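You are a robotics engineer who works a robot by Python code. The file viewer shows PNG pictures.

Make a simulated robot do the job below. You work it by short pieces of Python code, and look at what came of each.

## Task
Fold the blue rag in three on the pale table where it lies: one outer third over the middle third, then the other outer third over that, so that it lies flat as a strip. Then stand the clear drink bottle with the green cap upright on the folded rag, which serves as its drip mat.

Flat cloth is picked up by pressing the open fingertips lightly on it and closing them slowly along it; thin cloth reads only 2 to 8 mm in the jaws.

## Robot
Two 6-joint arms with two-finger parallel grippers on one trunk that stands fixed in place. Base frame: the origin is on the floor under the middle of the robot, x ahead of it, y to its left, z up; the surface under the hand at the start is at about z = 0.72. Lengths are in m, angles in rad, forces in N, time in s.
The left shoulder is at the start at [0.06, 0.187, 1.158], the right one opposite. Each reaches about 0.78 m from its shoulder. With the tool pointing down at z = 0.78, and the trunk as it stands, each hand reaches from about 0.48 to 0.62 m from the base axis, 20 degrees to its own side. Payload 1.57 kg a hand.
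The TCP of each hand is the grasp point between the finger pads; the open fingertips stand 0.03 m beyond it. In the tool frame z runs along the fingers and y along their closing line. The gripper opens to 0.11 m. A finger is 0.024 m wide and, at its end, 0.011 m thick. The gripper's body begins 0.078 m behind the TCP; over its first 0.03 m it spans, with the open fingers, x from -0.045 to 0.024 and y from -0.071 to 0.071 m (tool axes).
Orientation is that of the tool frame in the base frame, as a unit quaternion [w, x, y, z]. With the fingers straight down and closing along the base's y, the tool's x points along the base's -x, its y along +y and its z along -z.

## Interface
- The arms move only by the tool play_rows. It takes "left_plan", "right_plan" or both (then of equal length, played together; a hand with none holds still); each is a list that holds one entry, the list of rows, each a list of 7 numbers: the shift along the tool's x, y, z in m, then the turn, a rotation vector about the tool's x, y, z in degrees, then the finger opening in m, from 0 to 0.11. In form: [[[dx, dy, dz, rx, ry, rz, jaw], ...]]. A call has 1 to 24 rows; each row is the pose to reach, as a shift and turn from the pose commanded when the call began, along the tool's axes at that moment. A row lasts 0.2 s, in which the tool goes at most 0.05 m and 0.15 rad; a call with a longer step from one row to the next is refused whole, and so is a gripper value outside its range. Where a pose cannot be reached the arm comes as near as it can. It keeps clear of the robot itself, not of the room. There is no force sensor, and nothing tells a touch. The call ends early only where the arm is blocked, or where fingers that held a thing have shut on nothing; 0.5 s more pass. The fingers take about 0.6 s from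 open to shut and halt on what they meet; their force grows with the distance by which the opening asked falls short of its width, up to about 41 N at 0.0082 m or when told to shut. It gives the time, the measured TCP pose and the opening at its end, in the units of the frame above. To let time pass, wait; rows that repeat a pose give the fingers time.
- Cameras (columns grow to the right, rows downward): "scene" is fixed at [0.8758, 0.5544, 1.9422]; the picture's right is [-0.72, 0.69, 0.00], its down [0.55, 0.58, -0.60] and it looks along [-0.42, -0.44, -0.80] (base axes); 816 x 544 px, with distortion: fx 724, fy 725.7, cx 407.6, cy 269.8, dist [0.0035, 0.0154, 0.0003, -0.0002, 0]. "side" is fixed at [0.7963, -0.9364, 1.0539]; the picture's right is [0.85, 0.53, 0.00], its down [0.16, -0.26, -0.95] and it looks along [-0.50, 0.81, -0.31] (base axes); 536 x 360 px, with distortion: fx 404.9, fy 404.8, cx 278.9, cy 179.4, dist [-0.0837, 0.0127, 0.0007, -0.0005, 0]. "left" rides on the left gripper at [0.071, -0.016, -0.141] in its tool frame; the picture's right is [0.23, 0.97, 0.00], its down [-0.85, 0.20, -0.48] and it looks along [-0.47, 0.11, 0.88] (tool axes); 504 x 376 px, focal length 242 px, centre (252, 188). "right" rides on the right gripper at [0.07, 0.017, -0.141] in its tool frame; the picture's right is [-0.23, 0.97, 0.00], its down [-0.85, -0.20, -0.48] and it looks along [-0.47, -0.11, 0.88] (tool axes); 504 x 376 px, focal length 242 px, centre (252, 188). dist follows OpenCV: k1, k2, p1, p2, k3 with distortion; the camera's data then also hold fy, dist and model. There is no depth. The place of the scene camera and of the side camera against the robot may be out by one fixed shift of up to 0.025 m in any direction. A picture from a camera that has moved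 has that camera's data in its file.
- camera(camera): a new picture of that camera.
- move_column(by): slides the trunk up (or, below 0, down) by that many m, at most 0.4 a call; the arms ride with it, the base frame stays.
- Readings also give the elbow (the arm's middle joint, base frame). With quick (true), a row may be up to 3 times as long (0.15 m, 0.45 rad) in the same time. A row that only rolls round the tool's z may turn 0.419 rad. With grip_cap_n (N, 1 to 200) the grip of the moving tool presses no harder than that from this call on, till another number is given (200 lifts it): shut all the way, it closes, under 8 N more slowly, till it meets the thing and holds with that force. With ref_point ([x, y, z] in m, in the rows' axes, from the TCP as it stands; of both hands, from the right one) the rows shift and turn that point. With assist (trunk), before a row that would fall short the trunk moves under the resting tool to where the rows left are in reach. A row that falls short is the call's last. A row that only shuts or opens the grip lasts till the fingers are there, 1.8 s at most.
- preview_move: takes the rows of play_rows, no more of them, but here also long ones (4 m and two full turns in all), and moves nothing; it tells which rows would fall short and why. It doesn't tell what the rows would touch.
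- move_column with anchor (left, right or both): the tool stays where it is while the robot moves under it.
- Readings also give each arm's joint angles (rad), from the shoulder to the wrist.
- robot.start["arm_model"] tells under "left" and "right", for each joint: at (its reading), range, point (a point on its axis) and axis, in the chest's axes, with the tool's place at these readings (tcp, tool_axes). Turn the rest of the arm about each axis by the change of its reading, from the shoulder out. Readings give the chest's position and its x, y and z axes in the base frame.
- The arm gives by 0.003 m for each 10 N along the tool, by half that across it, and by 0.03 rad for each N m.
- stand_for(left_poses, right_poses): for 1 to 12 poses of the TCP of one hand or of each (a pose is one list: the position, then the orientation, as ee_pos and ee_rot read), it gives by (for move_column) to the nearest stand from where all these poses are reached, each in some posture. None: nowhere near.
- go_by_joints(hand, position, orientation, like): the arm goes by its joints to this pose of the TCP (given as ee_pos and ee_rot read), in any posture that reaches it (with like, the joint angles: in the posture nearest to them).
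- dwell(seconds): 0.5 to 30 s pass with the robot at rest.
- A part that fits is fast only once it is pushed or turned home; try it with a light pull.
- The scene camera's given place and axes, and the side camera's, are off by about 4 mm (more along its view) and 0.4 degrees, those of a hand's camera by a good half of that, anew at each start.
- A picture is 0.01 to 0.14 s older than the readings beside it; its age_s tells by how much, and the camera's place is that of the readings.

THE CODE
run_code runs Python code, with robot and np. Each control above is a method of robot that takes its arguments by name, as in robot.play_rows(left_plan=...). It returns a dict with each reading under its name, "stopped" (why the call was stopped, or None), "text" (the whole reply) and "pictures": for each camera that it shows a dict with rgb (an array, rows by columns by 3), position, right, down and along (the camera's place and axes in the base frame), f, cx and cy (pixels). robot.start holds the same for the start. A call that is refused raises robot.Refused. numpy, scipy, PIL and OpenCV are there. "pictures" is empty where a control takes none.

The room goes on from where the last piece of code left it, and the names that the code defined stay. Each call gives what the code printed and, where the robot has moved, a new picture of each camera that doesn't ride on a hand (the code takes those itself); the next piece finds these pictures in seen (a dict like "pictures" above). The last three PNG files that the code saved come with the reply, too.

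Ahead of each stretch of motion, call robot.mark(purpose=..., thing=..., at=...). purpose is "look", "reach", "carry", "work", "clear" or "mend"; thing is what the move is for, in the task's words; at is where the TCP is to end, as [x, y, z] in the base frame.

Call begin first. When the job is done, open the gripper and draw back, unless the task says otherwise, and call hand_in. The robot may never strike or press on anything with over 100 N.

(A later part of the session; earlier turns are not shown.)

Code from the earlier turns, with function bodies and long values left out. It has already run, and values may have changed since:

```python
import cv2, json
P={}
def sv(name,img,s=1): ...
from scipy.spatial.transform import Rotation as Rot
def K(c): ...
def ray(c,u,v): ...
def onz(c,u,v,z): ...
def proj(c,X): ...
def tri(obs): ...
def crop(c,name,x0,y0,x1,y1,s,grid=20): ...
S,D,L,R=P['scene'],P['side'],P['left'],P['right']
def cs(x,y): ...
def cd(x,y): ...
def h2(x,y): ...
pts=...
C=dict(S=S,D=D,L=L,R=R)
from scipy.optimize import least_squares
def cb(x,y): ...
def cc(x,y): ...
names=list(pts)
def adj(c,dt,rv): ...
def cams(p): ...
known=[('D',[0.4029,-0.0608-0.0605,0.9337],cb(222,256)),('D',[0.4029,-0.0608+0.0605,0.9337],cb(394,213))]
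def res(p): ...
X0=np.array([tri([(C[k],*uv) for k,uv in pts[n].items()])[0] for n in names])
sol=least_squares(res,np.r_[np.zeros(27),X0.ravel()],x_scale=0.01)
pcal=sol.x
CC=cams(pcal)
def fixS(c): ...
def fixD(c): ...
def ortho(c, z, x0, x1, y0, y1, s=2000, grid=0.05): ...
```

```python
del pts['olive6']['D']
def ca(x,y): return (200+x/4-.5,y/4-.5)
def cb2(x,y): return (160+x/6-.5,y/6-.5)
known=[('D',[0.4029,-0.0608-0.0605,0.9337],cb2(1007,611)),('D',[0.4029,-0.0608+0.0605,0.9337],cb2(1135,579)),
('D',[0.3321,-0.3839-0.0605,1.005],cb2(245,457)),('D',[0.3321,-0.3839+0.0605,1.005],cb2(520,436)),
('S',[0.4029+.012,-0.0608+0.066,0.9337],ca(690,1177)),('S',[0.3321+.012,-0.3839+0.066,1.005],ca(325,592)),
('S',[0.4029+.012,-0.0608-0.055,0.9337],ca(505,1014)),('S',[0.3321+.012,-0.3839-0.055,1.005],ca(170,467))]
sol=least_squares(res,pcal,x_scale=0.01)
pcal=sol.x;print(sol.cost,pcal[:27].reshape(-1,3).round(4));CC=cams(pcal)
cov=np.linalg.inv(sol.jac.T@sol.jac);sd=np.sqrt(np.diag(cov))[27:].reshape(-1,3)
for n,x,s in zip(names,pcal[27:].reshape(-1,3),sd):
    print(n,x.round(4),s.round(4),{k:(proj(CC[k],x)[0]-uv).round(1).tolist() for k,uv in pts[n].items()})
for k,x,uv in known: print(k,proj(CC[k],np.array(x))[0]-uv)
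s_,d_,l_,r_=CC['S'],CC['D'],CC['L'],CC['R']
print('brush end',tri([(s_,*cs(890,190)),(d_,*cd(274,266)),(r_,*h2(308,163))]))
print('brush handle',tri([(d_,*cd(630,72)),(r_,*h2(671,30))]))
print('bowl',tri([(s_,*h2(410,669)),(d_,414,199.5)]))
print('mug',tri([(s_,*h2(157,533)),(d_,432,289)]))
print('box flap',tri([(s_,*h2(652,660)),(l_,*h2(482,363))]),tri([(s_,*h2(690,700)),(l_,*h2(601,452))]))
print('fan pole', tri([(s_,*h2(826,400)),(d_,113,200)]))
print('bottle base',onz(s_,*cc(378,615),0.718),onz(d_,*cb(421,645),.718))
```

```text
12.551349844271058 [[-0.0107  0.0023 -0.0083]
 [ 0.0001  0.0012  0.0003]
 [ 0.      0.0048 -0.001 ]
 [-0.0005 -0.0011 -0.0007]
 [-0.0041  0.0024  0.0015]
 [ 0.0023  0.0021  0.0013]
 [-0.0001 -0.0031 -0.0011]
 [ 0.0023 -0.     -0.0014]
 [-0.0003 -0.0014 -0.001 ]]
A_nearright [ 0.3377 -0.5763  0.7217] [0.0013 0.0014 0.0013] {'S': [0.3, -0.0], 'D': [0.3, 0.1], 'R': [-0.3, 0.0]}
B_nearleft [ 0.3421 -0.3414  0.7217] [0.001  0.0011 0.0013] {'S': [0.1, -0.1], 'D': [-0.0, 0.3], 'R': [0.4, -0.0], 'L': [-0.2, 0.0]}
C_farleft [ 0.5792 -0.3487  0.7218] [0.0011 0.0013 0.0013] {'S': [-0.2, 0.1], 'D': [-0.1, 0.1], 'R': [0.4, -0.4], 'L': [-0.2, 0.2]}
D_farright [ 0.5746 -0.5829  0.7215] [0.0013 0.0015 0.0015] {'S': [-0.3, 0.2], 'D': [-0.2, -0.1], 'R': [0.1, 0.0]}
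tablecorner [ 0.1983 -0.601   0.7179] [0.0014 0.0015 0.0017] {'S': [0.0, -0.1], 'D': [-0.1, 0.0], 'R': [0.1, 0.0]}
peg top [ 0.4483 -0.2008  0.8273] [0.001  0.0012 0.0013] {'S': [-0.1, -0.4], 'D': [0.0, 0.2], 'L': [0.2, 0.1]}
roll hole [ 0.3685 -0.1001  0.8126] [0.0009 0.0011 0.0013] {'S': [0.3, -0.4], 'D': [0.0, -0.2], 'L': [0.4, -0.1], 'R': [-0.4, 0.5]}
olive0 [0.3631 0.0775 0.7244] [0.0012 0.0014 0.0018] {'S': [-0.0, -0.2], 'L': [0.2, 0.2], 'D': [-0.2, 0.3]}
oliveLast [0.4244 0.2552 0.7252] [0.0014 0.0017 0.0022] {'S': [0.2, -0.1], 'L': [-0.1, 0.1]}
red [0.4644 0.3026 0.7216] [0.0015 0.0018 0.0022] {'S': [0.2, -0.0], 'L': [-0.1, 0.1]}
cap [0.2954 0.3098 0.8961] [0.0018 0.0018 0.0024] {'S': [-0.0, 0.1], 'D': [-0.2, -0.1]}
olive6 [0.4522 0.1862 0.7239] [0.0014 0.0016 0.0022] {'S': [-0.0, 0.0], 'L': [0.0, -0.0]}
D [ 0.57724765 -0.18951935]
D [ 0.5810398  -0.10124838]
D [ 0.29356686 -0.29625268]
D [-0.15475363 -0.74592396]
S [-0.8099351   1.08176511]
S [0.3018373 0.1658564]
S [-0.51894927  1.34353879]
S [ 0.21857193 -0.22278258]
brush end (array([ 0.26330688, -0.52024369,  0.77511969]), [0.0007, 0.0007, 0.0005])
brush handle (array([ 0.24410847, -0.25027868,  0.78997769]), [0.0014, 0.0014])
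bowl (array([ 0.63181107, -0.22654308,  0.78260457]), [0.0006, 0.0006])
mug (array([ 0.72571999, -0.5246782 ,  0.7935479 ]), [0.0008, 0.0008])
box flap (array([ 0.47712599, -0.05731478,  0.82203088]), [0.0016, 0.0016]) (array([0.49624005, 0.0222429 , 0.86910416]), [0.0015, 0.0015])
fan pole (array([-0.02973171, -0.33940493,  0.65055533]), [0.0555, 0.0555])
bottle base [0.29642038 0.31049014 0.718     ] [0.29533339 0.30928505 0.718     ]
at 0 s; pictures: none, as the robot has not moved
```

```python
def enh(im):
    f=im.astype(np.float32);m=(f[...,2]-f[...,0]>50)
    m2=cv2.erode(m.astype(np.uint8),np.ones((15,15)))>0
    g=cv2.GaussianBlur(f.sum(2),(0,0),2);lo,hi=np.percentile(g[m2],[.5,99.8])
    return np.repeat((np.clip((g-lo)/(hi-lo),0,1)*255).astype(np.uint8)[...,None],3,2)
ims=[enh(ortho(c,0.7217,0.32,0.60,-0.60,-0.32,2200,grid=10)) for c in (s_,d_,r_)]
sv('a.png',np.hstack(ims))
AM=robot.start['arm_model']
def fk(h,q,chest=np.array([0.0006,-0.001,1.1581]),full=False):
    m=AM[h];T=np.eye(4);Ps=[]
    for i in range(7):
        a=np.array(m['axis'][i],float);p=np.array(m['point'][i],float)
        Ps.append(T[:3,:3]@p+T[:3,3])
        if np.linalg.norm(a)<.5: continue
        M=Rot.from_rotvec(a/np.linalg.norm(a)*(q[i]-m['at'][i])).as_matrix()
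        Ti=np.eye(4);Ti[:3,:3]=M;Ti[:3,3]=p-M@p;T=T@Ti
    pos=T[:3,:3]@np.array(m['tcp'])+T[:3,3]+chest;M=T[:3,:3]@np.array(m['tool_axes']).T
    return (pos,M,np.array(Ps)+chest) if full else (pos,M)
IDX=[0,1,3,4,5,6]
def ik(h,pos,M,q0=None,cz=1.1581):
    m=AM[h];q0=np.array(m['at'] if q0 is None else q0,float);rg=np.array(m['range'])[IDX]
    ch=np.array([0.0006,-0.001,cz])
    def f(x):
        q=np.zeros(7);q[IDX]=x;p,N=fk(h,q,ch)
        return np.r_[p-pos,0.2*Rot.from_matrix(N@M.T).as_rotvec()]
    s=least_squares(f,np.clip(q0[IDX],rg[:,0]+1e-4,rg[:,1]-1e-4),bounds=(rg[:,0],rg[:,1]))
    q=np.zeros(7);q[IDX]=s.x
    return q,float(np.linalg.norm(s.fun))
DOWN=np.diag([-1.,1,-1])
def RX(a): return Rot.from_euler('x',a,degrees=True).as_matrix()
def RY(a): return Rot.from_euler('y',a,degrees=True).as_matrix()
def RZ(a): return Rot.from_euler('z',a,degrees=True).as_matrix()
for cz in (1.158,1.08):
  print('chest',cz)
  for nm,tip,M in [('yR grasp',[.457,-.56,.72],DOWN),('yR lay',[.457,-.45,.74],RX(55)@DOWN),('yL grasp',[.457,-.365,.72],DOWN),('yL lay',[.457,-.47,.74],RX(-55)@DOWN),
    ('xN grasp',[.36,-.46,.72],RZ(-90)@DOWN),('xN lay',[.47,-.46,.74],RY(-55)@RZ(-90)@DOWN),('xF grasp',[.56,-.46,.72],RZ(-90)@DOWN),('xF lay',[.45,-.46,.74],RY(40)@RZ(-90)@DOWN)]:
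    q,e=ik('right',np.array(tip)-.03*M[:,2],M,cz=cz);print(nm,q.round(2),round(e,4))
```

```text
chest 1.158
yR grasp [ 0.75  1.76  0.    0.25  0.    1.06 -0.75] 0.0188
yR lay [ 0.9   1.83  0.    0.25  0.58  1.51 -0.97] 0.0902
yL grasp [ 0.42  1.32  0.    1.32  0.    0.5  -0.42] 0.0
yL lay [ 0.15  1.58  0.    1.21 -1.47  0.95  1.14] 0.0
xN grasp [0.74 1.26 0.   1.5  0.   0.38 0.83] 0.0
xN lay [ 0.97  1.5   0.    1.6   2.15  0.94 -1.53] 0.0
xF grasp [0.5  1.76 0.   0.25 0.   1.01 1.07] 0.0347
xF lay [ 0.44  1.76  0.    0.25 -0.3   1.48  1.16] 0.0779
chest 1.08
yR grasp [ 0.75  1.62  0.    0.25  0.    1.25 -0.75] 0.007
yR lay [ 0.91  1.71  0.    0.25  0.6   1.68 -0.9 ] 0.0749
yL grasp [ 0.42  1.09  0.    1.47  0.    0.59 -0.42] 0.0
yL lay [ 0.15  1.31  0.    1.48 -1.47  0.95  1.14] 0.0
xN grasp [0.74 1.02 0.   1.64 0.   0.48 0.83] 0.0
xN lay [ 0.97  1.23  0.    1.84  2.13  0.92 -1.5 ] 0.0
xF grasp [0.5  1.62 0.   0.25 0.   1.19 1.07] 0.023
xF lay [ 0.44  1.63  0.    0.25 -0.3   1.64  1.13] 0.0661
at 0 s; pictures: a.png
```

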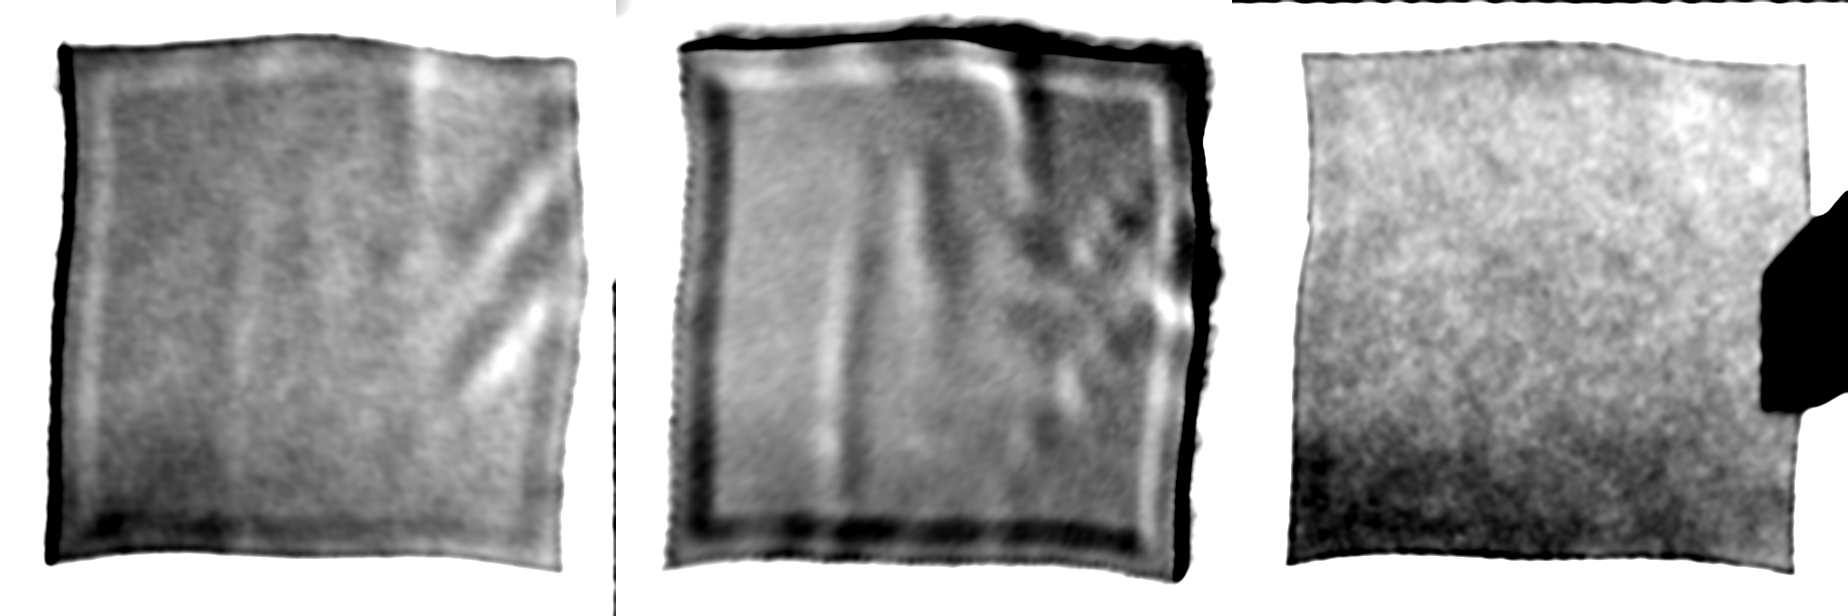

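```python
crop(P['scene'],'a.png',330,0,530,180,5)
crop(P['side'],'b.png',30,0,230,180,5)
```

```text
at 0 s; pictures: a.png, b.png
```

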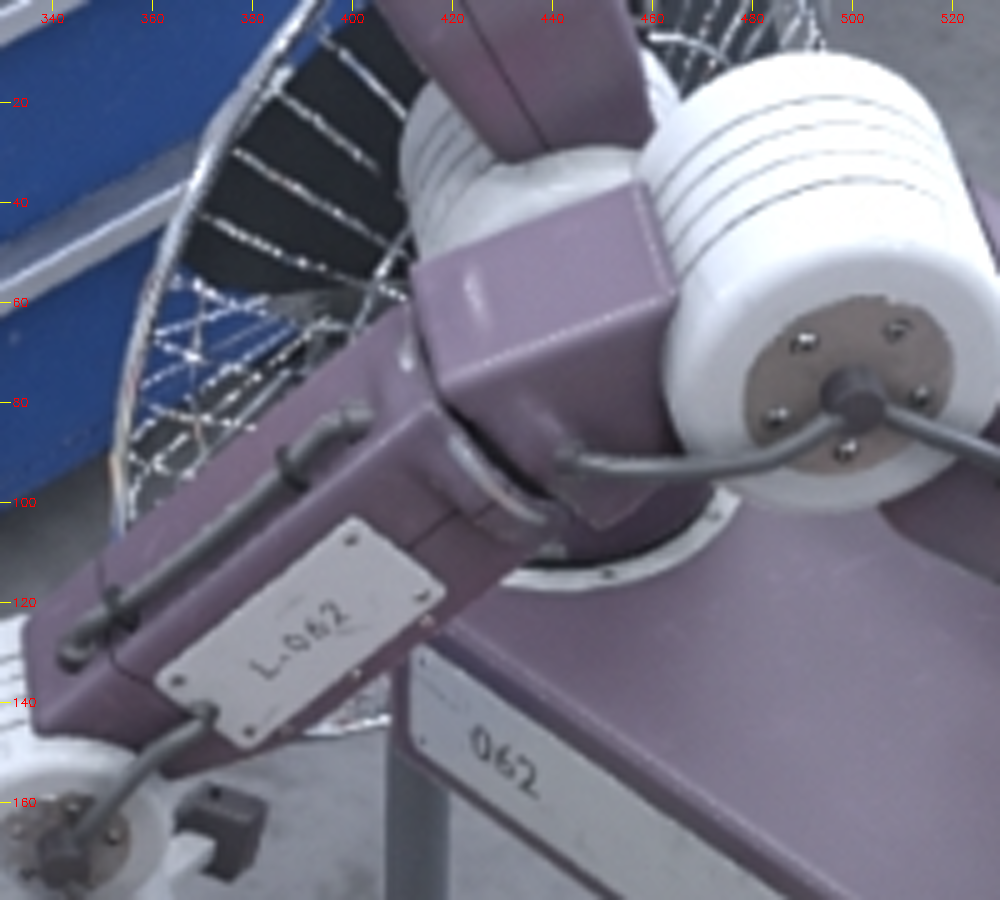

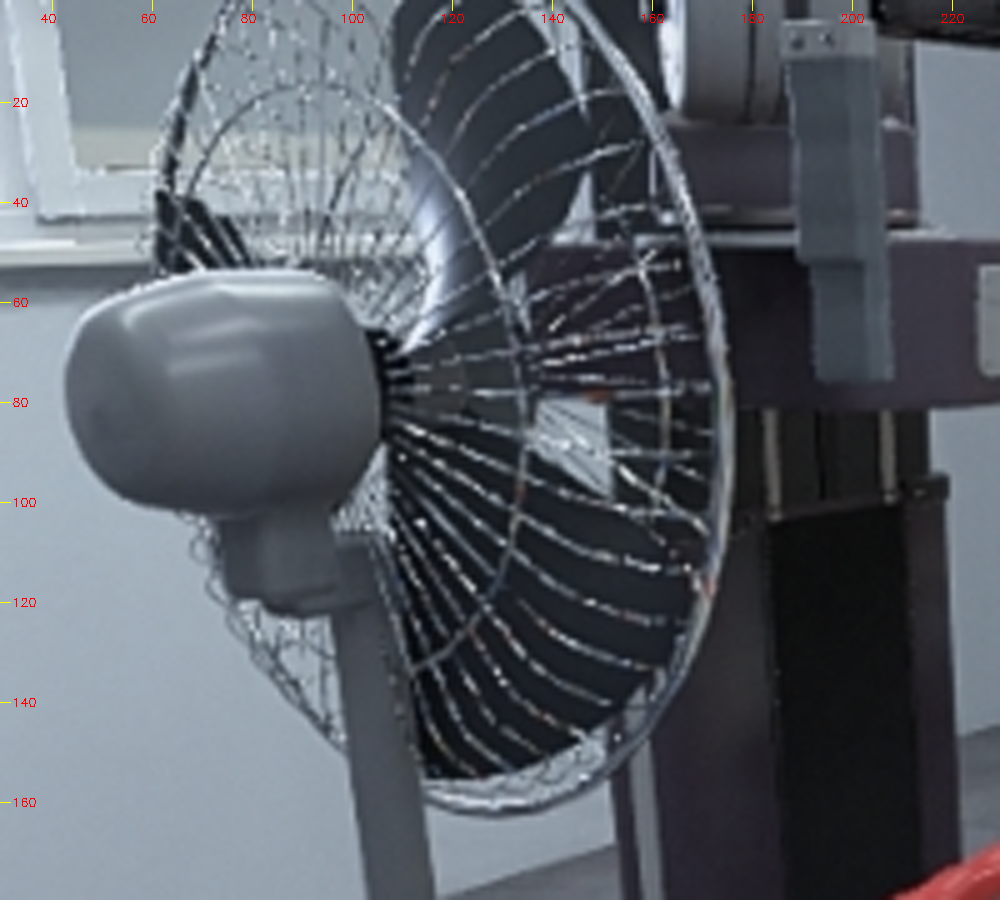

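```python
ps=np.array([(315,0),(260,80),(210,150),(165,260),(130,380),(117,470),(120,530),(320,738),(385,733)])/5+[329.5,-.5]
pd=np.array([(575,0),(640,100),(690,220),(722,360),(722,500),(690,650),(620,755),(500,810),(430,798),(222,0),(185,100),(167,190)])/5+[29.5,-.5]
def circ(p,n=720):
    t=np.linspace(0,2*np.pi,n);u=np.array([np.cos(p[4]),np.sin(p[4]),0])
    return p[:3]+p[3]*(np.outer(np.cos(t),u)+np.outer(np.sin(t),[0,0,1]))
def f(p):
    c=circ(p,3000);r=[]
    for cam,pp in((s_,ps),(d_,pd)):
        uv=proj(cam,c);r+=[np.linalg.norm(uv-q,axis=1).min() for q in pp]
    return r
s=least_squares(f,[-.05,-.3,1.0,.2,0],diff_step=None,x_scale=.01);fanp=s.x;print(s.x,s.cost)
fan=circ(fanp);print(fan[fan[:,0].argmax()])
def segd(a,b,Q):
    t=np.clip((Q-a)@(b-a)/((b-a)@(b-a)),0,1);return np.linalg.norm(a+t[:,None]*(b-a)-Q,axis=1).min()
for cz in (1.158,1.08):
 for lean in (8,12,15,20):
  print('chest',cz,'lean',lean)
  for nm,tip,t in [('yR grasp',[.457,-.563,.72],0),('yR lay',[.457,-.45,.735],-55),('yL grasp',[.457,-.365,.72],0),('yL lay',[.457,-.475,.74],20),('yL lay',[.457,-.475,.74],30)]:
    M=RX(t)@RY(-lean)@DOWN
    q,e=ik('right',np.array(tip)-.03*M[:,2],M,cz=cz);_,_,J=fk('right',q,np.array([0,0,cz]),True)
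    print('  ',nm,t,q.round(2),round(e,4),'fan',round(segd(J[1],J[3],fan),3))
```

```text
[-0.05614441 -0.32896353  0.99072907  0.21030414 -0.0149428 ] 4.1824408239780455
[ 0.15413625 -0.33210595  0.99072907]
chest 1.158 lean 8
   yR grasp 0 [ 0.81  1.77  0.    0.25  0.12  1.02 -0.86] 0.0038 fan 0.053
   yR lay -55 [ 0.11  1.55  0.    1.42 -1.73  0.93  1.46] 0.0 fan 0.141
   yL grasp 0 [ 0.46  1.26  0.    1.52  0.27  0.24 -0.71] 0.0 fan 0.121
   yL lay 20 [ 0.81  1.76  0.    0.25  0.35  1.29 -0.91] 0.0049 fan 0.053
   yL lay 30 [ 0.87  1.78  0.    0.25  0.45  1.34 -0.96] 0.028 fan 0.044
chest 1.158 lean 12
   yR grasp 0 [ 0.83  1.65  0.    0.53  0.21  0.83 -0.97] 0.0 fan 0.057
   yR lay -55 [ 0.13  1.54  0.    1.51 -1.89  0.94  1.61] 0.0 fan 0.141
   yL grasp 0 [ 0.48  1.25  0.    1.61  0.77  0.14 -1.23] 0.0 fan 0.12
   yL lay 20 [ 0.84  1.65  0.    0.5   0.43  1.14 -1.01] 0.0 fan 0.056
   yL lay 30 [ 0.89  1.79  0.    0.25  0.5   1.33 -0.99] 0.0206 fan 0.039
chest 1.158 lean 15
   yR grasp 0 [ 0.86  1.59  0.    0.69  0.3   0.72 -1.07] 0.0 fan 0.059
   yR lay -55 [ 0.14  1.53  0.    1.57 -2.    0.96  1.71] 0.0 fan 0.14
   yL grasp 0 [ 0.5   1.24  0.    1.67  1.53  0.12 -2.01] 0.0 fan 0.118
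   yL lay 20 [ 0.86  1.58  0.    0.69  0.5   1.03 -1.11] 0.0 fan 0.059
   yL lay 30 [ 0.91  1.8   0.    0.25  0.54  1.32 -1.02] 0.0153 fan 0.036
chest 1.158 lean 20
   yR grasp 0 [ 0.89  1.53  0.    0.85  0.5   0.59 -1.28] 0.0 fan 0.059
   yR lay -55 [ 0.17  1.54  0.    1.65 -2.18  1.03  1.85] 0.0 fan 0.138
   yL grasp 0 [ 0.53  1.24  0.    1.75  2.28  0.23 -2.79] 0.0 fan 0.116
   yL lay 20 [ 0.89  1.52  0.    0.87  0.64  0.9  -1.27] 0.0 fan 0.06
   yL lay 30 [ 0.94  1.82  0.    0.25  0.61  1.31 -1.07] 0.0068 fan 0.029
chest 1.08 lean 8
   yR grasp 0 [ 0.81  1.42  0.    0.69  0.13  0.94 -0.88] 0.0 fan 0.046
   yR lay -55 [ 0.11  1.28  0.    1.68 -1.73  0.93  1.45] 0.0 fan 0.137
   yL grasp 0 [ 0.46  1.02  0.    1.67  0.19  0.33 -0.64] 0.0 fan 0.107
   yL lay 20 [ 0.81  1.43  0.    0.64  0.36  1.25 -0.94] 0.0 fan 0.045
   yL lay 30 [ 0.87  1.64  0.    0.25  0.44  1.52 -0.9 ] 0.0155 fan 0.027
chest 1.08 lean 12
   yR grasp 0 [ 0.83  1.35  0.    0.86  0.22  0.8  -0.98] 0.0 fan 0.045
   yR lay -55 [ 0.13  1.27  0.    1.76 -1.88  0.94  1.59] 0.0 fan 0.136
   yL grasp 0 [ 0.48  1.    0.    1.75  0.45  0.22 -0.91] 0.0 fan 0.105
   yL lay 20 [ 0.84  1.35  0.    0.84  0.44  1.11 -1.03] 0.0 fan 0.045
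   yL lay 30 [ 0.89  1.65  0.    0.25  0.49  1.5  -0.93] 0.0075 fan 0.023
chest 1.08 lean 15
   yR grasp 0 [ 0.86  1.32  0.    0.96  0.3   0.72 -1.07] 0.0 fan 0.044
   yR lay -55 [ 0.14  1.26  0.    1.82 -1.99  0.96  1.69] 0.0 fan 0.135
   yL grasp 0 [ 0.5   0.99  0.    1.81  0.86  0.16 -1.34] 0.0 fan 0.104
   yL lay 20 [ 0.86  1.31  0.    0.95  0.5   1.03 -1.11] 0.0 fan 0.044
   yL lay 30 [ 0.91  1.66  0.    0.25  0.53  1.49 -0.95] 0.0017 fan 0.02
chest 1.08 lean 20
   yR grasp 0 [ 0.89  1.28  0.    1.08  0.48  0.61 -1.26] 0.0 fan 0.041
   yR lay -55 [ 0.17  1.27  0.    1.9  -2.18  1.02  1.83] 0.0 fan 0.132
   yL grasp 0 [ 0.53  0.99  0.    1.9   1.83  0.18 -2.34] 0.0 fan 0.101
   yL lay 20 [ 0.89  1.26  0.    1.09  0.63  0.93 -1.25] 0.0 fan 0.042
   yL lay 30 [ 0.94  1.48  0.    0.67  0.62  1.27 -1.12] 0.0 fan 0.023
at 0 s; pictures: none, as the robot has not moved
```

```python
def dome(b=.055):
    o=[]
    for a in np.linspace(0,1.4,15):
        p=fanp.copy();p[3]=(fanp[3]+(.004 if a==0 else 0))*np.cos(a);p[1]+=b*np.sin(a);o.append(circ(p,240))
    return np.vstack(o)
FD=dome()
def linkframe(a,b):
    u=(b-a)/np.linalg.norm(b-a);v=np.cross([0,0,1],u);v/=np.linalg.norm(v);return u,v,np.cross(u,v)
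def boxd(a,b,Q,hw=.029,hh=.031):
    u,v,w=linkframe(a,b);d=Q-a
    e=np.stack([np.maximum(np.abs(d@v)-hw,0),np.maximum(np.abs(d@w)-hh,0),np.maximum(-(d@u),0)],1)
    return np.linalg.norm(e,axis=1).min()
im=cv2.resize(S['rgb'],None,fx=3,fy=3,interpolation=cv2.INTER_CUBIC)
def pl(im,c,Q,col,s=3):
    for p in proj(c,Q): cv2.circle(im,(int((p[0]+.5)*s),int((p[1]+.5)*s)),1,col,-1)
for h in('left','right'):
    _,_,J=fk(h,AM[h]['at'],full=True);u,v,w=linkframe(J[1],J[3])
    for a in(-1,1):
        for b in(-1,1): pl(im,s_,J[1]+np.outer(np.linspace(.05,.23,30),u)+a*.029*v+b*.031*w,(0,255,0))
pl(im,s_,FD[::5],(255,0,0))
sv('a.png',im[:750,950:2100])
for cz in (1.158,1.18,1.20,1.22):
 for lean in (12,15,18,22):
  o=[]
  for nm,tip,t in [('yR grasp',[.457,-.565,.72],0),('yL lay',[.457,-.475,.74],15)]:
    M=RX(t)@RY(-lean)@DOWN
    q,e=ik('right',np.array(tip)-.03*M[:,2],M,cz=cz);_,_,J=fk('right',q,np.array([0,0,cz]),True)
    o+=[nm,q[[0,1,3]].round(2),round(e,4),'fan',round(boxd(J[1],J[3],FD),3)]
  print(cz,lean,*o)
```

```text
1.158 12 yR grasp [0.84 1.67 0.49] 0.0 fan 0.013 yL lay [0.81 1.5  0.82] 0.0 fan 0.028
1.158 15 yR grasp [0.86 1.6  0.67] 0.0 fan 0.015 yL lay [0.83 1.47 0.93] 0.0 fan 0.028
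1.158 18 yR grasp [0.88 1.56 0.78] 0.0 fan 0.015 yL lay [0.85 1.44 1.01] 0.0 fan 0.027
1.158 22 yR grasp [0.91 1.53 0.88] 0.0 fan 0.013 yL lay [0.87 1.42 1.11] 0.0 fan 0.025
1.18 12 yR grasp [0.84 1.82 0.25] 0.0023 fan 0.011 yL lay [0.81 1.59 0.72] 0.0 fan 0.032
1.18 15 yR grasp [0.86 1.72 0.49] 0.0 fan 0.016 yL lay [0.83 1.55 0.84] 0.0 fan 0.033
1.18 18 yR grasp [0.88 1.66 0.65] 0.0 fan 0.017 yL lay [0.85 1.52 0.93] 0.0 fan 0.032
1.18 22 yR grasp [0.91 1.62 0.77] 0.0 fan 0.017 yL lay [0.87 1.49 1.03] 0.0 fan 0.031
1.2 12 yR grasp [0.84 1.86 0.25] 0.0075 fan 0.016 yL lay [0.81 1.69 0.58] 0.0 fan 0.034
1.2 15 yR grasp [0.86 1.87 0.25] 0.0025 fan 0.012 yL lay [0.83 1.63 0.73] 0.0 fan 0.036
1.2 18 yR grasp [0.88 1.78 0.45] 0.0 fan 0.016 yL lay [0.85 1.6  0.84] 0.0 fan 0.037
1.2 22 yR grasp [0.91 1.72 0.64] 0.0 fan 0.019 yL lay [0.87 1.57 0.94] 0.0 fan 0.036
1.22 12 yR grasp [0.83 1.9  0.25] 0.0133 fan 0.021 yL lay [0.81 1.88 0.25] 0.0002 fan 0.027
1.22 15 yR grasp [0.86 1.91 0.25] 0.0085 fan 0.017 yL lay [0.83 1.74 0.58] 0.0 fan 0.038
1.22 18 yR grasp [0.88 1.92 0.25] 0.0041 fan 0.013 yL lay [0.85 1.69 0.72] 0.0 fan 0.04
1.22 22 yR grasp [0.91 1.86 0.39] 0.0 fan 0.015 yL lay [0.87 1.65 0.84] 0.0 fan 0.04
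at 0 s; pictures: a.png
```

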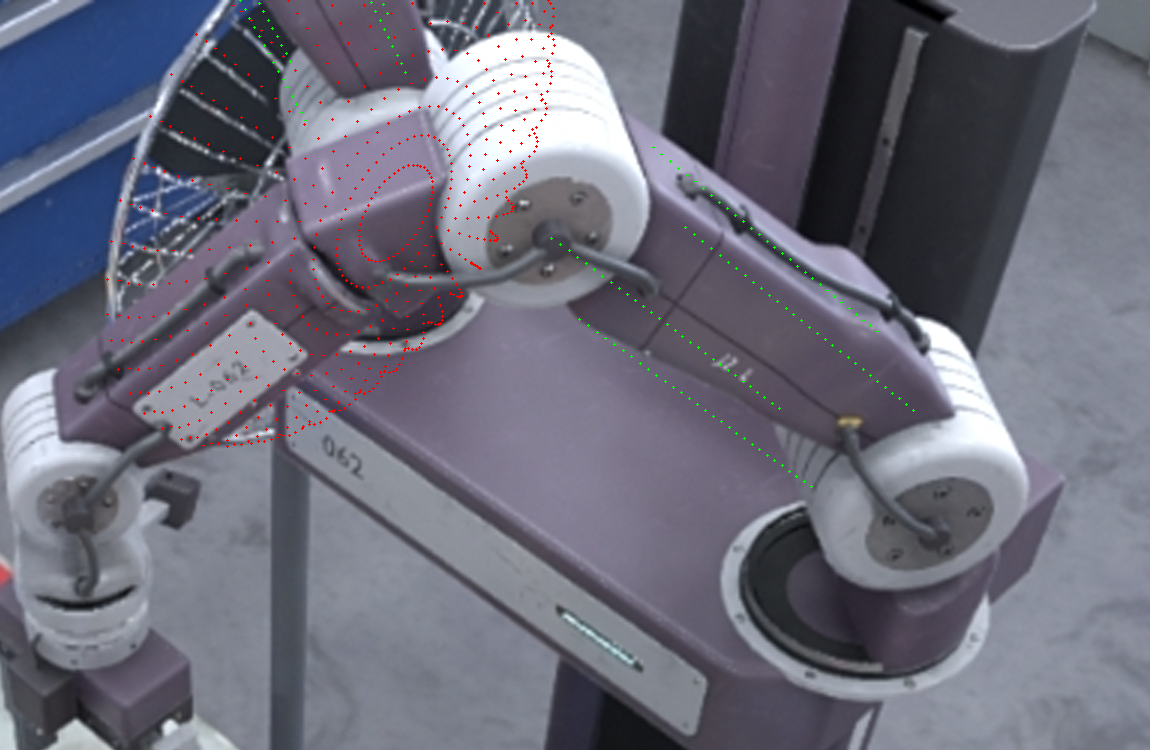

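```python
import time
def quat(M):
    q=Rot.from_matrix(M).as_quat();return [float(q[3]),*map(float,q[:3])]
def mat(q): return Rot.from_quat([q[1],q[2],q[3],q[0]]).as_matrix()
def ori(lean,tilt=0,yaw=0): # lean: fingers point to -y; tilt>0: fingers point to +x
    return RZ(yaw)@RY(-tilt)@RX(-lean)@RZ(-90)@DOWN
print(ori(22,20).round(2))
for cz in (1.06,1.03,1.0):
  print('chest',cz)
  for nm,tip,l,t in [('far',[.558,-.468,.724],18,0),('far',[.558,-.468,.724],21,0),('far',[.558,-.468,.724],24,0),('far lay',[.46,-.468,.74],22,25),('far lay',[.46,-.468,.74],22,50),
    ('near',[.368,-.46,.72],0,0),('near',[.368,-.46,.722],12,0),('near',[.368,-.46,.724],22,0),('near lay',[.46,-.46,.74],12,-12),('near lay',[.46,-.46,.74],22,-22)]:
    M=ori(l,t)
    q,e=ik('right',np.array(tip)-.03*M[:,2],M,q0=[.4,1.3,0,1,-.5,.9,1.3],cz=cz);_,_,J=fk('right',q,np.array([0,0,cz]),True)
    print('  ',nm,l,t,q.round(2),round(e,4),'fan',round(boxd(J[1],J[3],FD,.036,.04),3),round(segd(J[3],J[5],FD),3))
for l in (15,18,21,24):
    M=ori(l);print(l,robot.stand_for(right_poses=[[*map(float,np.array([.558,-.468,.724])-.03*M[:,2]),*quat(M)]])['text'])
print('ball',tri([(s_,678,518),(d_,410,64)]))
```

```text
[[ 0.13  0.94  0.32]
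 [ 0.93  0.   -0.37]
 [-0.35  0.34 -0.87]]
chest 1.06
   far 18 0 [ 0.38  1.6   0.    0.25 -0.31  1.19  1.3 ] 0.0002 fan 0.049 0.172
   far 21 0 [ 0.35  1.5   0.    0.48 -0.39  1.06  1.4 ] 0.0 fan 0.052 0.181
   far 24 0 [ 0.33  1.47  0.    0.58 -0.47  1.01  1.48] 0.0 fan 0.054 0.187
   far lay 22 25 [ 0.55  0.93  0.    1.96  0.36 -0.33  0.73] 0.0 fan 0.039 0.165
   far lay 22 50 [ 0.71  1.08  0.    2.13 -0.22 -0.96  1.25] 0.0093 fan 0.016 0.116
   near 0 0 [0.72 0.98 0.   1.63 0.   0.53 0.85] 0.0 fan 0.018 0.154
   near 12 0 [ 0.61  0.92  0.    1.82 -0.55  0.33  1.48] 0.0 fan 0.033 0.166
   near 22 0 [ 0.51  0.92  0.    1.93 -1.28  0.35  2.29] 0.0 fan 0.043 0.174
   near lay 12 -12 [ 0.44  1.25  0.    0.95 -0.32  1.07  1.28] 0.0 fan 0.045 0.179
   near lay 22 -22 [ 0.33  1.44  0.    0.64 -0.5   1.34  1.35] 0.0 fan 0.054 0.187
chest 1.03
   far 18 0 [ 0.38  1.44  0.    0.47 -0.32  1.14  1.32] 0.0 fan 0.049 0.176
   far 21 0 [ 0.35  1.4   0.    0.58 -0.39  1.07  1.39] 0.0 fan 0.051 0.181
   far 24 0 [ 0.33  1.37  0.    0.66 -0.47  1.02  1.47] 0.0 fan 0.053 0.185
   far lay 22 25 [ 0.55  0.84  0.    1.99  0.45 -0.27  0.64] 0.0 fan 0.036 0.156
   far lay 22 50 [ 0.71  0.99  0.    2.2  -0.22 -0.96  1.25] 0.0044 fan 0.013 0.109
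   near 0 0 [0.72 0.9  0.   1.65 0.   0.59 0.85] 0.0 fan 0.014 0.141
   near 12 0 [ 0.61  0.83  0.    1.84 -0.47  0.38  1.39] 0.0 fan 0.029 0.154
   near 22 0 [ 0.51  0.83  0.    1.95 -1.12  0.37  2.12] 0.0 fan 0.04 0.164
   near lay 12 -12 [ 0.44  1.17  0.    0.98 -0.31  1.11  1.26] 0.0 fan 0.043 0.172
   near lay 22 -22 [ 0.33  1.35  0.    0.71 -0.5   1.35  1.34] 0.0 fan 0.053 0.185
chest 1.0
   far 18 0 [ 0.38  1.36  0.    0.52 -0.32  1.16  1.31] 0.0 fan 0.049 0.174
   far 21 0 [ 0.35  1.32  0.    0.63 -0.39  1.1   1.38] 0.0 fan 0.051 0.178
   far 24 0 [ 0.33  1.3   0.    0.7  -0.46  1.05  1.45] 0.0 fan 0.053 0.182
   far lay 22 25 [ 0.54  0.74  0.    1.94 -1.91  0.14  3.  ] 0.0119 fan 0.035 0.148
   far lay 22 50 [ 0.71  0.89  0.    2.26 -0.23 -0.94  1.26] 0.0 fan 0.011 0.101
   near 0 0 [0.72 0.82 0.   1.66 0.   0.66 0.85] 0.0 fan 0.011 0.126
   near 12 0 [ 0.61  0.75  0.    1.85 -0.4   0.45  1.31] 0.0 fan 0.027 0.14
   near 22 0 [ 0.51  0.73  0.    1.97 -0.96  0.41  1.95] 0.0 fan 0.038 0.152
   near lay 12 -12 [ 0.44  1.11  0.    0.99 -0.3   1.16  1.24] 0.0 fan 0.042 0.164
   near lay 22 -22 [ 0.33  1.27  0.    0.74 -0.49  1.39  1.32] 0.0 fan 0.053 0.181
15 by: None
18 by: None
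21 by: None
24 by: None
ball (array([0.39417377, 0.57592195, 0.99443288]), [0.002, 0.002])
at 0 s; pictures: scene, side
```

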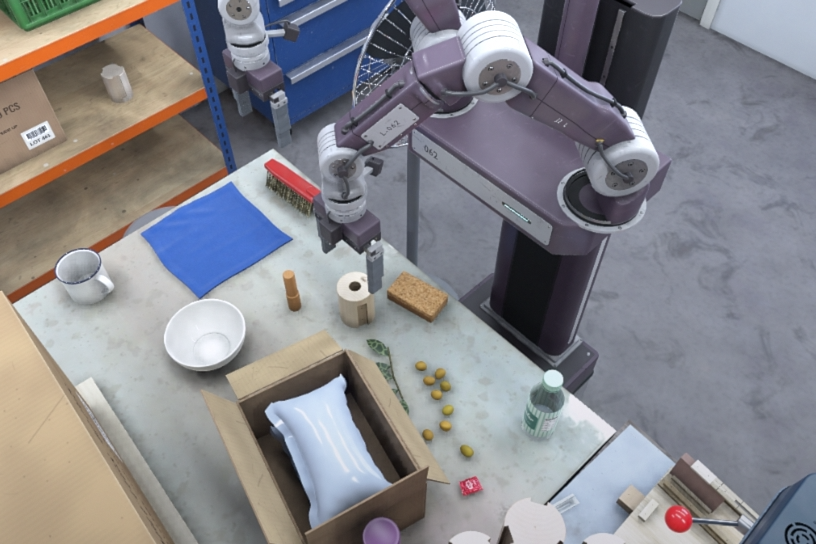

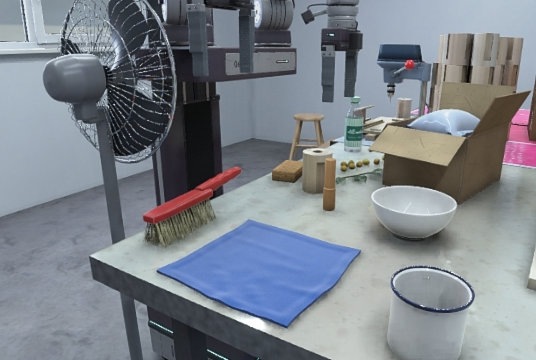

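```python
CMD={h:(np.array(robot.start[h+'_ee_pos']),mat(robot.start[h+'_ee_rot'])) for h in('left','right')}
def rows(h,poses):
    p0,M0=CMD[h]
    return [[*map(float,M0.T@(np.array(p)-p0)),*map(float,Rot.from_matrix(M0.T@M).as_rotvec(degrees=True)),float(j)] for p,M,j in poses]
for x in (.40,.46,.50,.52,.54,.558):
  for l in (21,30):
    M=ori(l);print(x,l,robot.stand_for(right_poses=[[*map(float,np.array([x,-.468,.724])-.03*M[:,2]),*quat(M)]])['text'])
for dz in (.10,.14):
  for l in (16,19,22,26):
    M=ori(l);p=np.array([.558,-.468,.724+dz])-.03*M[:,2]
    print(dz,l,robot.preview_move(right_plan=[rows('right',[(p,M,.05)])])['text'])
```

```text
0.4 21 by: 0.0
0.4 30 by: 0.0
0.46 21 by: -0.2
0.46 30 by: -0.1
0.5 21 by: -0.2
0.5 30 by: -0.2
0.52 21 by: -0.2
0.52 30 by: -0.2
0.54 21 by: -0.2
0.54 30 by: -0.2
0.558 21 by: None
0.558 30 by: None
0.1 16 every row is in reach
0.1 19 every row is in reach
0.1 22 every row is in reach
0.1 26 every row is in reach
0.14 16 every row is in reach
0.14 19 every row is in reach
0.14 22 every row is in reach
0.14 26 every row is in reach
at 0 s; pictures: scene, side
```

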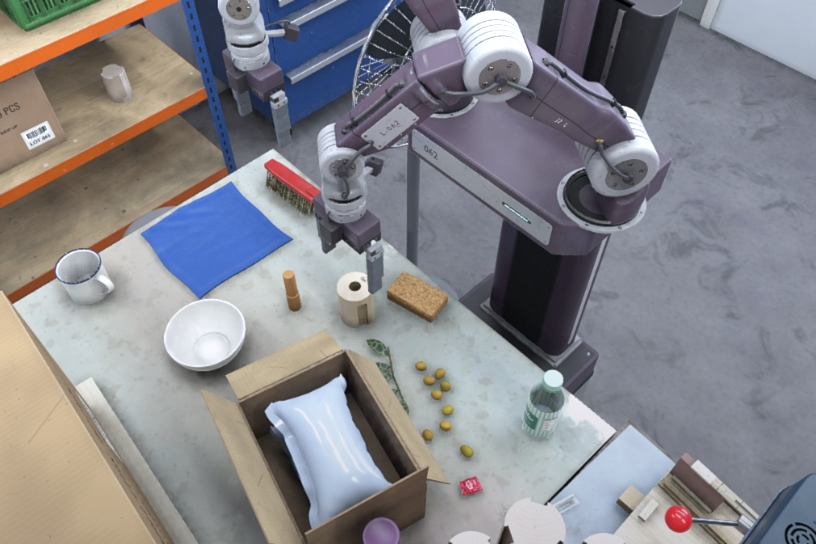

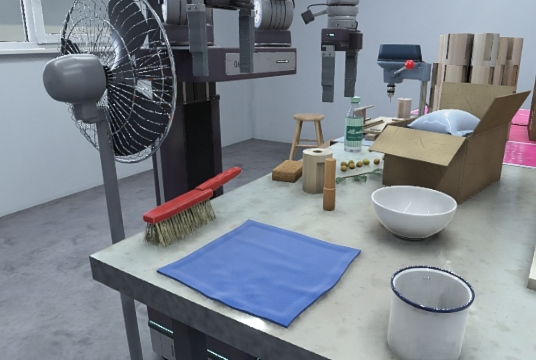

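```python
from scipy.spatial.transform import Slerp
LAST=dict(robot.start)
def ease(n,a=.3):
    t=np.linspace(0,1,2001);v=np.minimum(1,np.minimum(t,1-t)/a+1e-3);s=np.cumsum(v);s=(s-s[0])/(s[-1]-s[0])
    return np.interp(np.arange(1,n+1)/n,t,s)
def lerp(A,B,ss):
    sl=Slerp([0,1],Rot.from_matrix([A[1],B[1]]))
    return [(np.array(A[0])*(1-s)+np.array(B[0])*s,sl(min(s,1)).as_matrix(),A[2]*(1-s)+B[2]*s) for s in ss]
def tipP(tip,M,j): return (np.array(tip,float)-.03*M[:,2],M,j)
def check(h,poses,cz=None,show=True):
    cz=LAST['chest position'][2] if cz is None else cz;q=np.array(LAST[h+'_joint angles'],float);pp,pm=CMD[h]
    for p,M,j in poses:
        q,e=ik(h,p,M,q,cz);_,_,J=fk(h,q,np.array([0,0,cz]),True)
        if show: print((p+.03*M[:,2]).round(3),round(j,3),q[IDX].round(2),'err %.4f fan %.3f step %.3f %.3f'%(e,boxd(J[1],J[3],FD,.036,.04),np.linalg.norm(p-pp),Rot.from_matrix(pm.T@M).magnitude()))
        pp,pm=p,M
def rep(r):
    LAST.update({k:v for k,v in r.items() if k!='pictures'})
    print('t',r['clock'],'stopped',r['stopped'],'chest',r['chest position'])
    for h in('left','right'):
        print(h,r[h+'_ee_pos'],'err',((np.array(r[h+'_ee_pos'])-CMD[h][0])*1000).round(1),'rot',Rot.from_matrix(mat(r[h+'_ee_rot'])@CMD[h][1].T).as_rotvec(degrees=True).round(2),'jaw',r[h+'_opening'],r[h+'_joint angles'])
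def play(right=None,left=None,**kw):
    if right: kw['right_plan']=[rows('right',right)]
    if left: kw['left_plan']=[rows('left',left)]
    r=robot.play_rows(**kw)
    if right: CMD['right']=(np.array(right[-1][0]),right[-1][1])
    if left: CMD['left']=(np.array(left[-1][0]),left[-1][1])
    rep(r)
    if r['stopped']: print(r['text'])
    return r
def snap():
    global s_,d_,r_,l_
    s_=fixS(robot.camera(camera='scene')['pictures']['scene']);d_=fixD(robot.camera(camera='side')['pictures']['side'])
    r_=robot.camera(camera='right')['pictures']['right'];l_=robot.camera(camera='left')['pictures']['left']
M1=ori(19)
path=lerp((*CMD['right'],.11),tipP([.556,-.467,.724+.13+.03],M1,.05),ease(15,.25))
check('right',path)
pv=robot.preview_move(right_plan=[rows('right',path)])['text'];print(pv)
if 'every row' in pv:
    robot.mark(purpose='reach',thing='far edge of the blue rag',at=[.556,-.457,.751])
    r=play(right=path)
    if not r['stopped']:
        r=robot.move_column(by=-.13,anchor='left')
        CMD['right']=(CMD['right'][0]+[0,0,-.13],CMD['right'][1]);rep(r);print(r['text'])
    snap();sv('r.png',r_['rgb'],2);crop(d_,'b.png',130,130,430,350,4)
```

```text
[ 0.335 -0.385  1.004] 0.109 [ 0.62  0.34  1.95  0.    0.85 -0.6 ] err 0.0000 fan 0.067 step 0.003 0.019
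[ 0.343 -0.388  0.999] 0.107 [ 0.61  0.37  1.93 -0.    0.83 -0.54] err 0.0000 fan 0.067 step 0.009 0.057
[ 0.357 -0.393  0.992] 0.104 [ 0.6   0.41  1.9  -0.01  0.8  -0.42] err 0.0000 fan 0.067 step 0.016 0.095
[ 0.376 -0.399  0.982] 0.099 [ 0.57  0.46  1.86 -0.03  0.76 -0.26] err 0.0000 fan 0.068 step 0.022 0.132
[ 0.396 -0.407  0.971] 0.093 [ 0.55  0.52  1.8  -0.06  0.73 -0.07] err 0.0000 fan 0.068 step 0.024 0.142
[ 0.416 -0.414  0.96 ] 0.088 [ 0.52  0.59  1.74 -0.1   0.71  0.12] err 0.0000 fan 0.068 step 0.024 0.142
[ 0.436 -0.422  0.949] 0.083 [ 0.5   0.66  1.66 -0.15  0.7   0.32] err 0.0000 fan 0.069 step 0.024 0.142
[ 0.456 -0.429  0.939] 0.077 [ 0.47  0.73  1.57 -0.2   0.71  0.52] err 0.0000 fan 0.069 step 0.024 0.142
[ 0.476 -0.437  0.928] 0.072 [ 0.45  0.81  1.47 -0.25  0.73  0.71] err 0.0000 fan 0.069 step 0.024 0.142
[ 0.495 -0.444  0.917] 0.067 [ 0.43  0.9   1.34 -0.29  0.77  0.9 ] err 0.0000 fan 0.070 step 0.024 0.142
[ 0.515 -0.452  0.907] 0.061 [ 0.41  1.    1.18 -0.32  0.84  1.06] err 0.0000 fan 0.070 step 0.024 0.142
[ 0.533 -0.458  0.897] 0.056 [ 0.39  1.11  1.   -0.34  0.92  1.2 ] err 0.0000 fan 0.069 step 0.022 0.131
[ 0.546 -0.463  0.89 ] 0.053 [ 0.38  1.21  0.82 -0.34  1.01  1.29] err 0.0000 fan 0.069 step 0.016 0.095
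[ 0.553 -0.466  0.885] 0.051 [ 0.37  1.29  0.67 -0.34  1.09  1.33] err 0.0000 fan 0.068 step 0.009 0.057
[ 0.556 -0.467  0.884] 0.05 [ 0.37  1.32  0.61 -0.34  1.12  1.34] err 0.0000 fan 0.068 step 0.003 0.019
every row is in reach
t 4.2 stopped None chest [0.002, -0.002, 1.1573]
left [0.4031, -0.061, 0.9639] err [ 0.2 -0.2  0.2] rot [0. 0. 0.] jaw 0.1101 [-0.628, 0.714, 0.0, 1.587, 0.0, 0.84, 0.628]
right [0.5559, -0.4564, 0.9142] err [-0.1  0.8  1.8] rot [-0.12 -0.09 -0.07] jaw 0.05 [0.365, 1.274, 0.0, 0.684, -0.353, 1.084, 1.36]
t 6.9 stopped None chest [0.0023, -0.0006, 1.0267]
left [0.4028, -0.0617, 0.9649] err [-0.1 -0.9  1.2] rot [0. 0. 0.] jaw 0.1101 [-0.628, 0.527, 0.0, 1.367, 0.0, 1.248, 0.628]
right [0.5553, -0.4573, 0.7842] err [-0.7 -0.1  1.8] rot [-0.14 -0.11 -0.15] jaw 0.05 [0.367, 1.271, 0.0, 0.688, -0.353, 1.084, 1.36]
clock: 6.9
left_ee_pos: [0.4028, -0.0617, 0.9649]
left_ee_rot: [-0.001, 0.0, 1.0, 0.001]
left_opening: 0.1101
left_joint angles: [-0.628, 0.527, 0.0, 1.367, 0.0, 1.248, 0.628]
left_elbow: [0.1991, 0.0852, 1.2586]
right_ee_pos: [0.5553, -0.4573, 0.7842]
right_ee_rot: [0.118, 0.698, 0.696, -0.117]
right_opening: 0.05
right_joint angles: [0.367, 1.271, 0.0, 0.688, -0.353, 1.084, 1.36]
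right_elbow: [0.3261, -0.2896, 1.0789]
trunk travel left (down, up): [-0.556, 0.434]
chest position: [0.0023, -0.0006, 1.0267]
chest axes: [[1.0, 0.0, -0.0018], [0.0, 1.0, 0.0013], [0.0018, -0.0013, 1.0]]
at 7 s; pictures: scene, side, r.png, b.png
```

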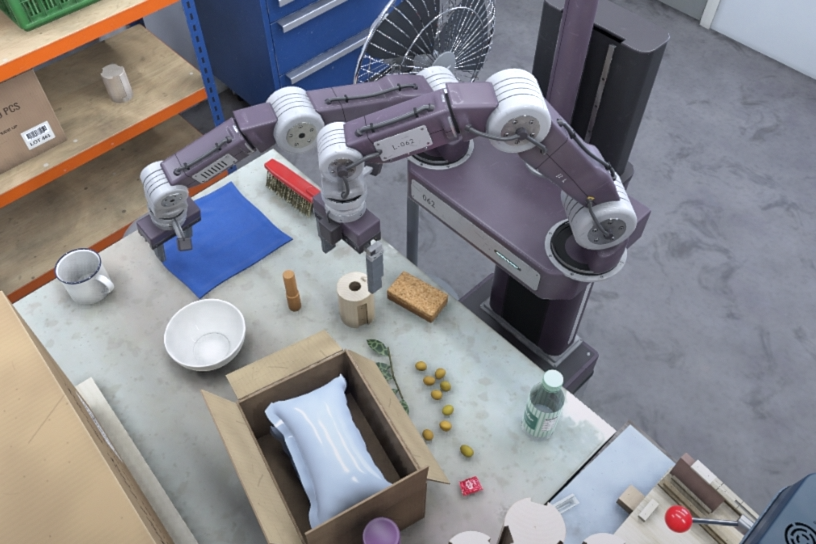

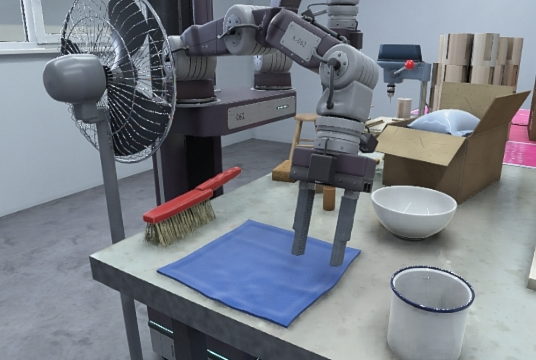

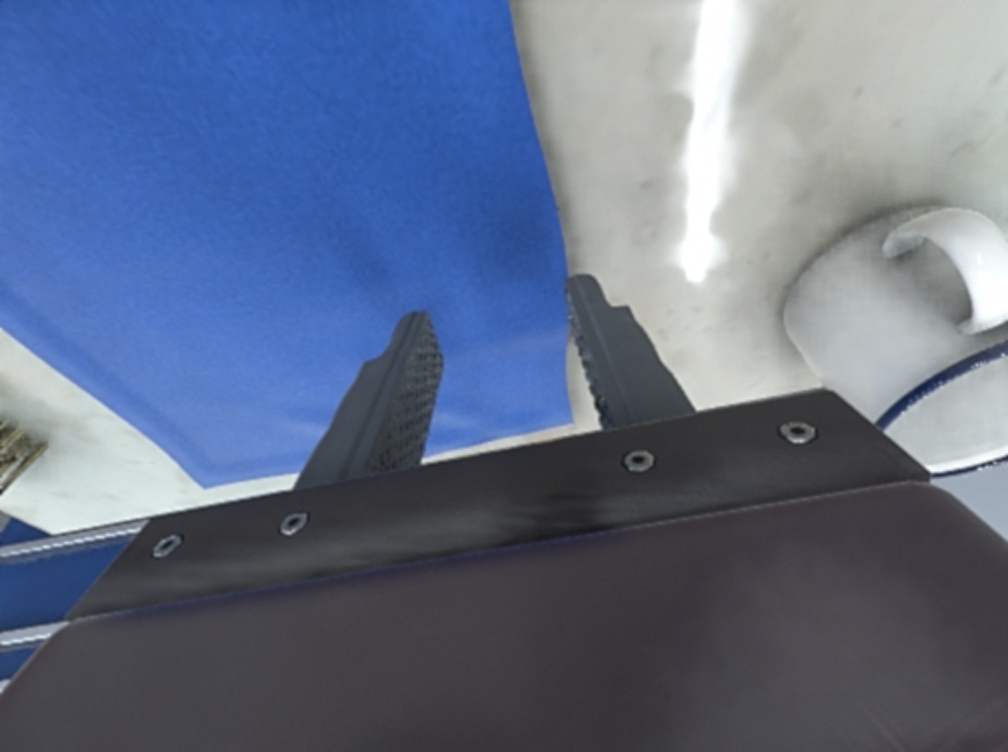

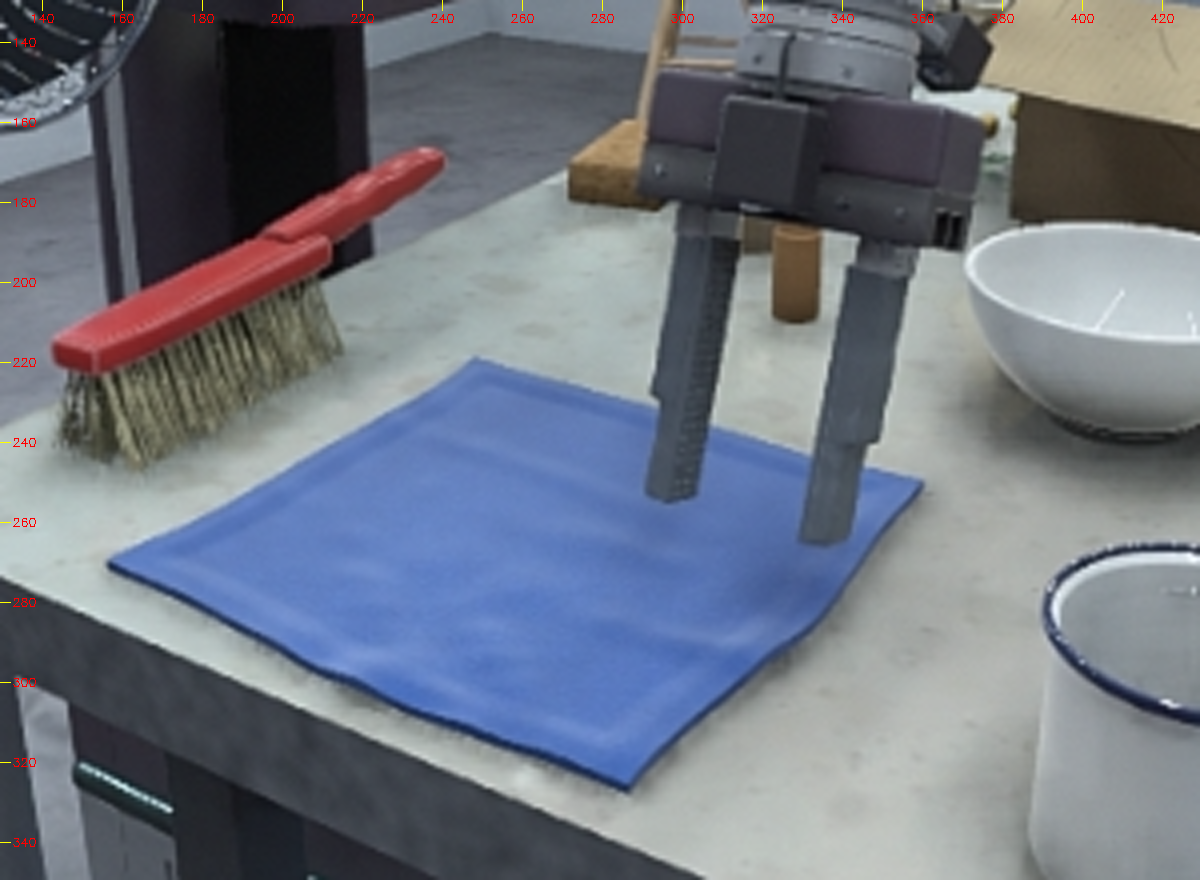

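```python
def meas(h='right'): return np.array(LAST[h+'_ee_pos']),mat(LAST[h+'_ee_rot'])
def fingers(h='right'):
    p,M=meas(h);j=LAST[h+'_opening']/2
    return np.array([p+M@[a*.012,s*(j+b),.03] for s in(-1,1) for a in(-1,1) for b in(0,.011)])
print('A',tri([(r_,*h2(204,489)),(CC['R'],*pts['A_nearright']['R'])]),onz(r_,*h2(204,489),.7217))
print('D',tri([(r_,*h2(572,423)),(CC['R'],*pts['D_farright']['R'])]),tri([(r_,*h2(572,423)),(d_,*pts['D_farright']['D'])]),onz(r_,*h2(572,423),.7217))
for uv in [(509,0),(530,100),(556,200),(567,270),(567,380)]: print(onz(r_,*h2(*uv),.7217).round(4))
def marks(c,Q,name,x0,y0,x1,y1,s):
    im=cv2.resize(np.ascontiguousarray(c['rgb'][y0:y1,x0:x1]),None,fx=s,fy=s,interpolation=cv2.INTER_CUBIC)
    for p in proj(c,Q): cv2.circle(im,(int((p[0]-x0+.5)*s),int((p[1]-y0+.5)*s)),2,(255,0,0),-1)
    sv(name,im)
marks(d_,fingers(),'a.png',275,225,365,285,10);marks(r_,fingers(),'b.png',160,110,340,230,6)
```

```text
A (array([ 0.33693789, -0.57376813,  0.72480076]), [0.0005, 0.0005]) [ 0.33276429 -0.5772077   0.7217    ]
D (array([ 0.57331432, -0.58242268,  0.72238526]), [0.0005, 0.0005]) (array([ 0.57380178, -0.5826845 ,  0.72125158]), [0.0009, 0.0009]) [ 0.57300322 -0.58267384  0.7217    ]
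[ 0.5788 -0.3752  0.7217]
[ 0.58   -0.4025  0.7217]
[ 0.5835 -0.4393  0.7217]
[ 0.5837 -0.4724  0.7217]
[ 0.5749 -0.5433  0.7217]
at 7 s; pictures: a.png, b.png
```

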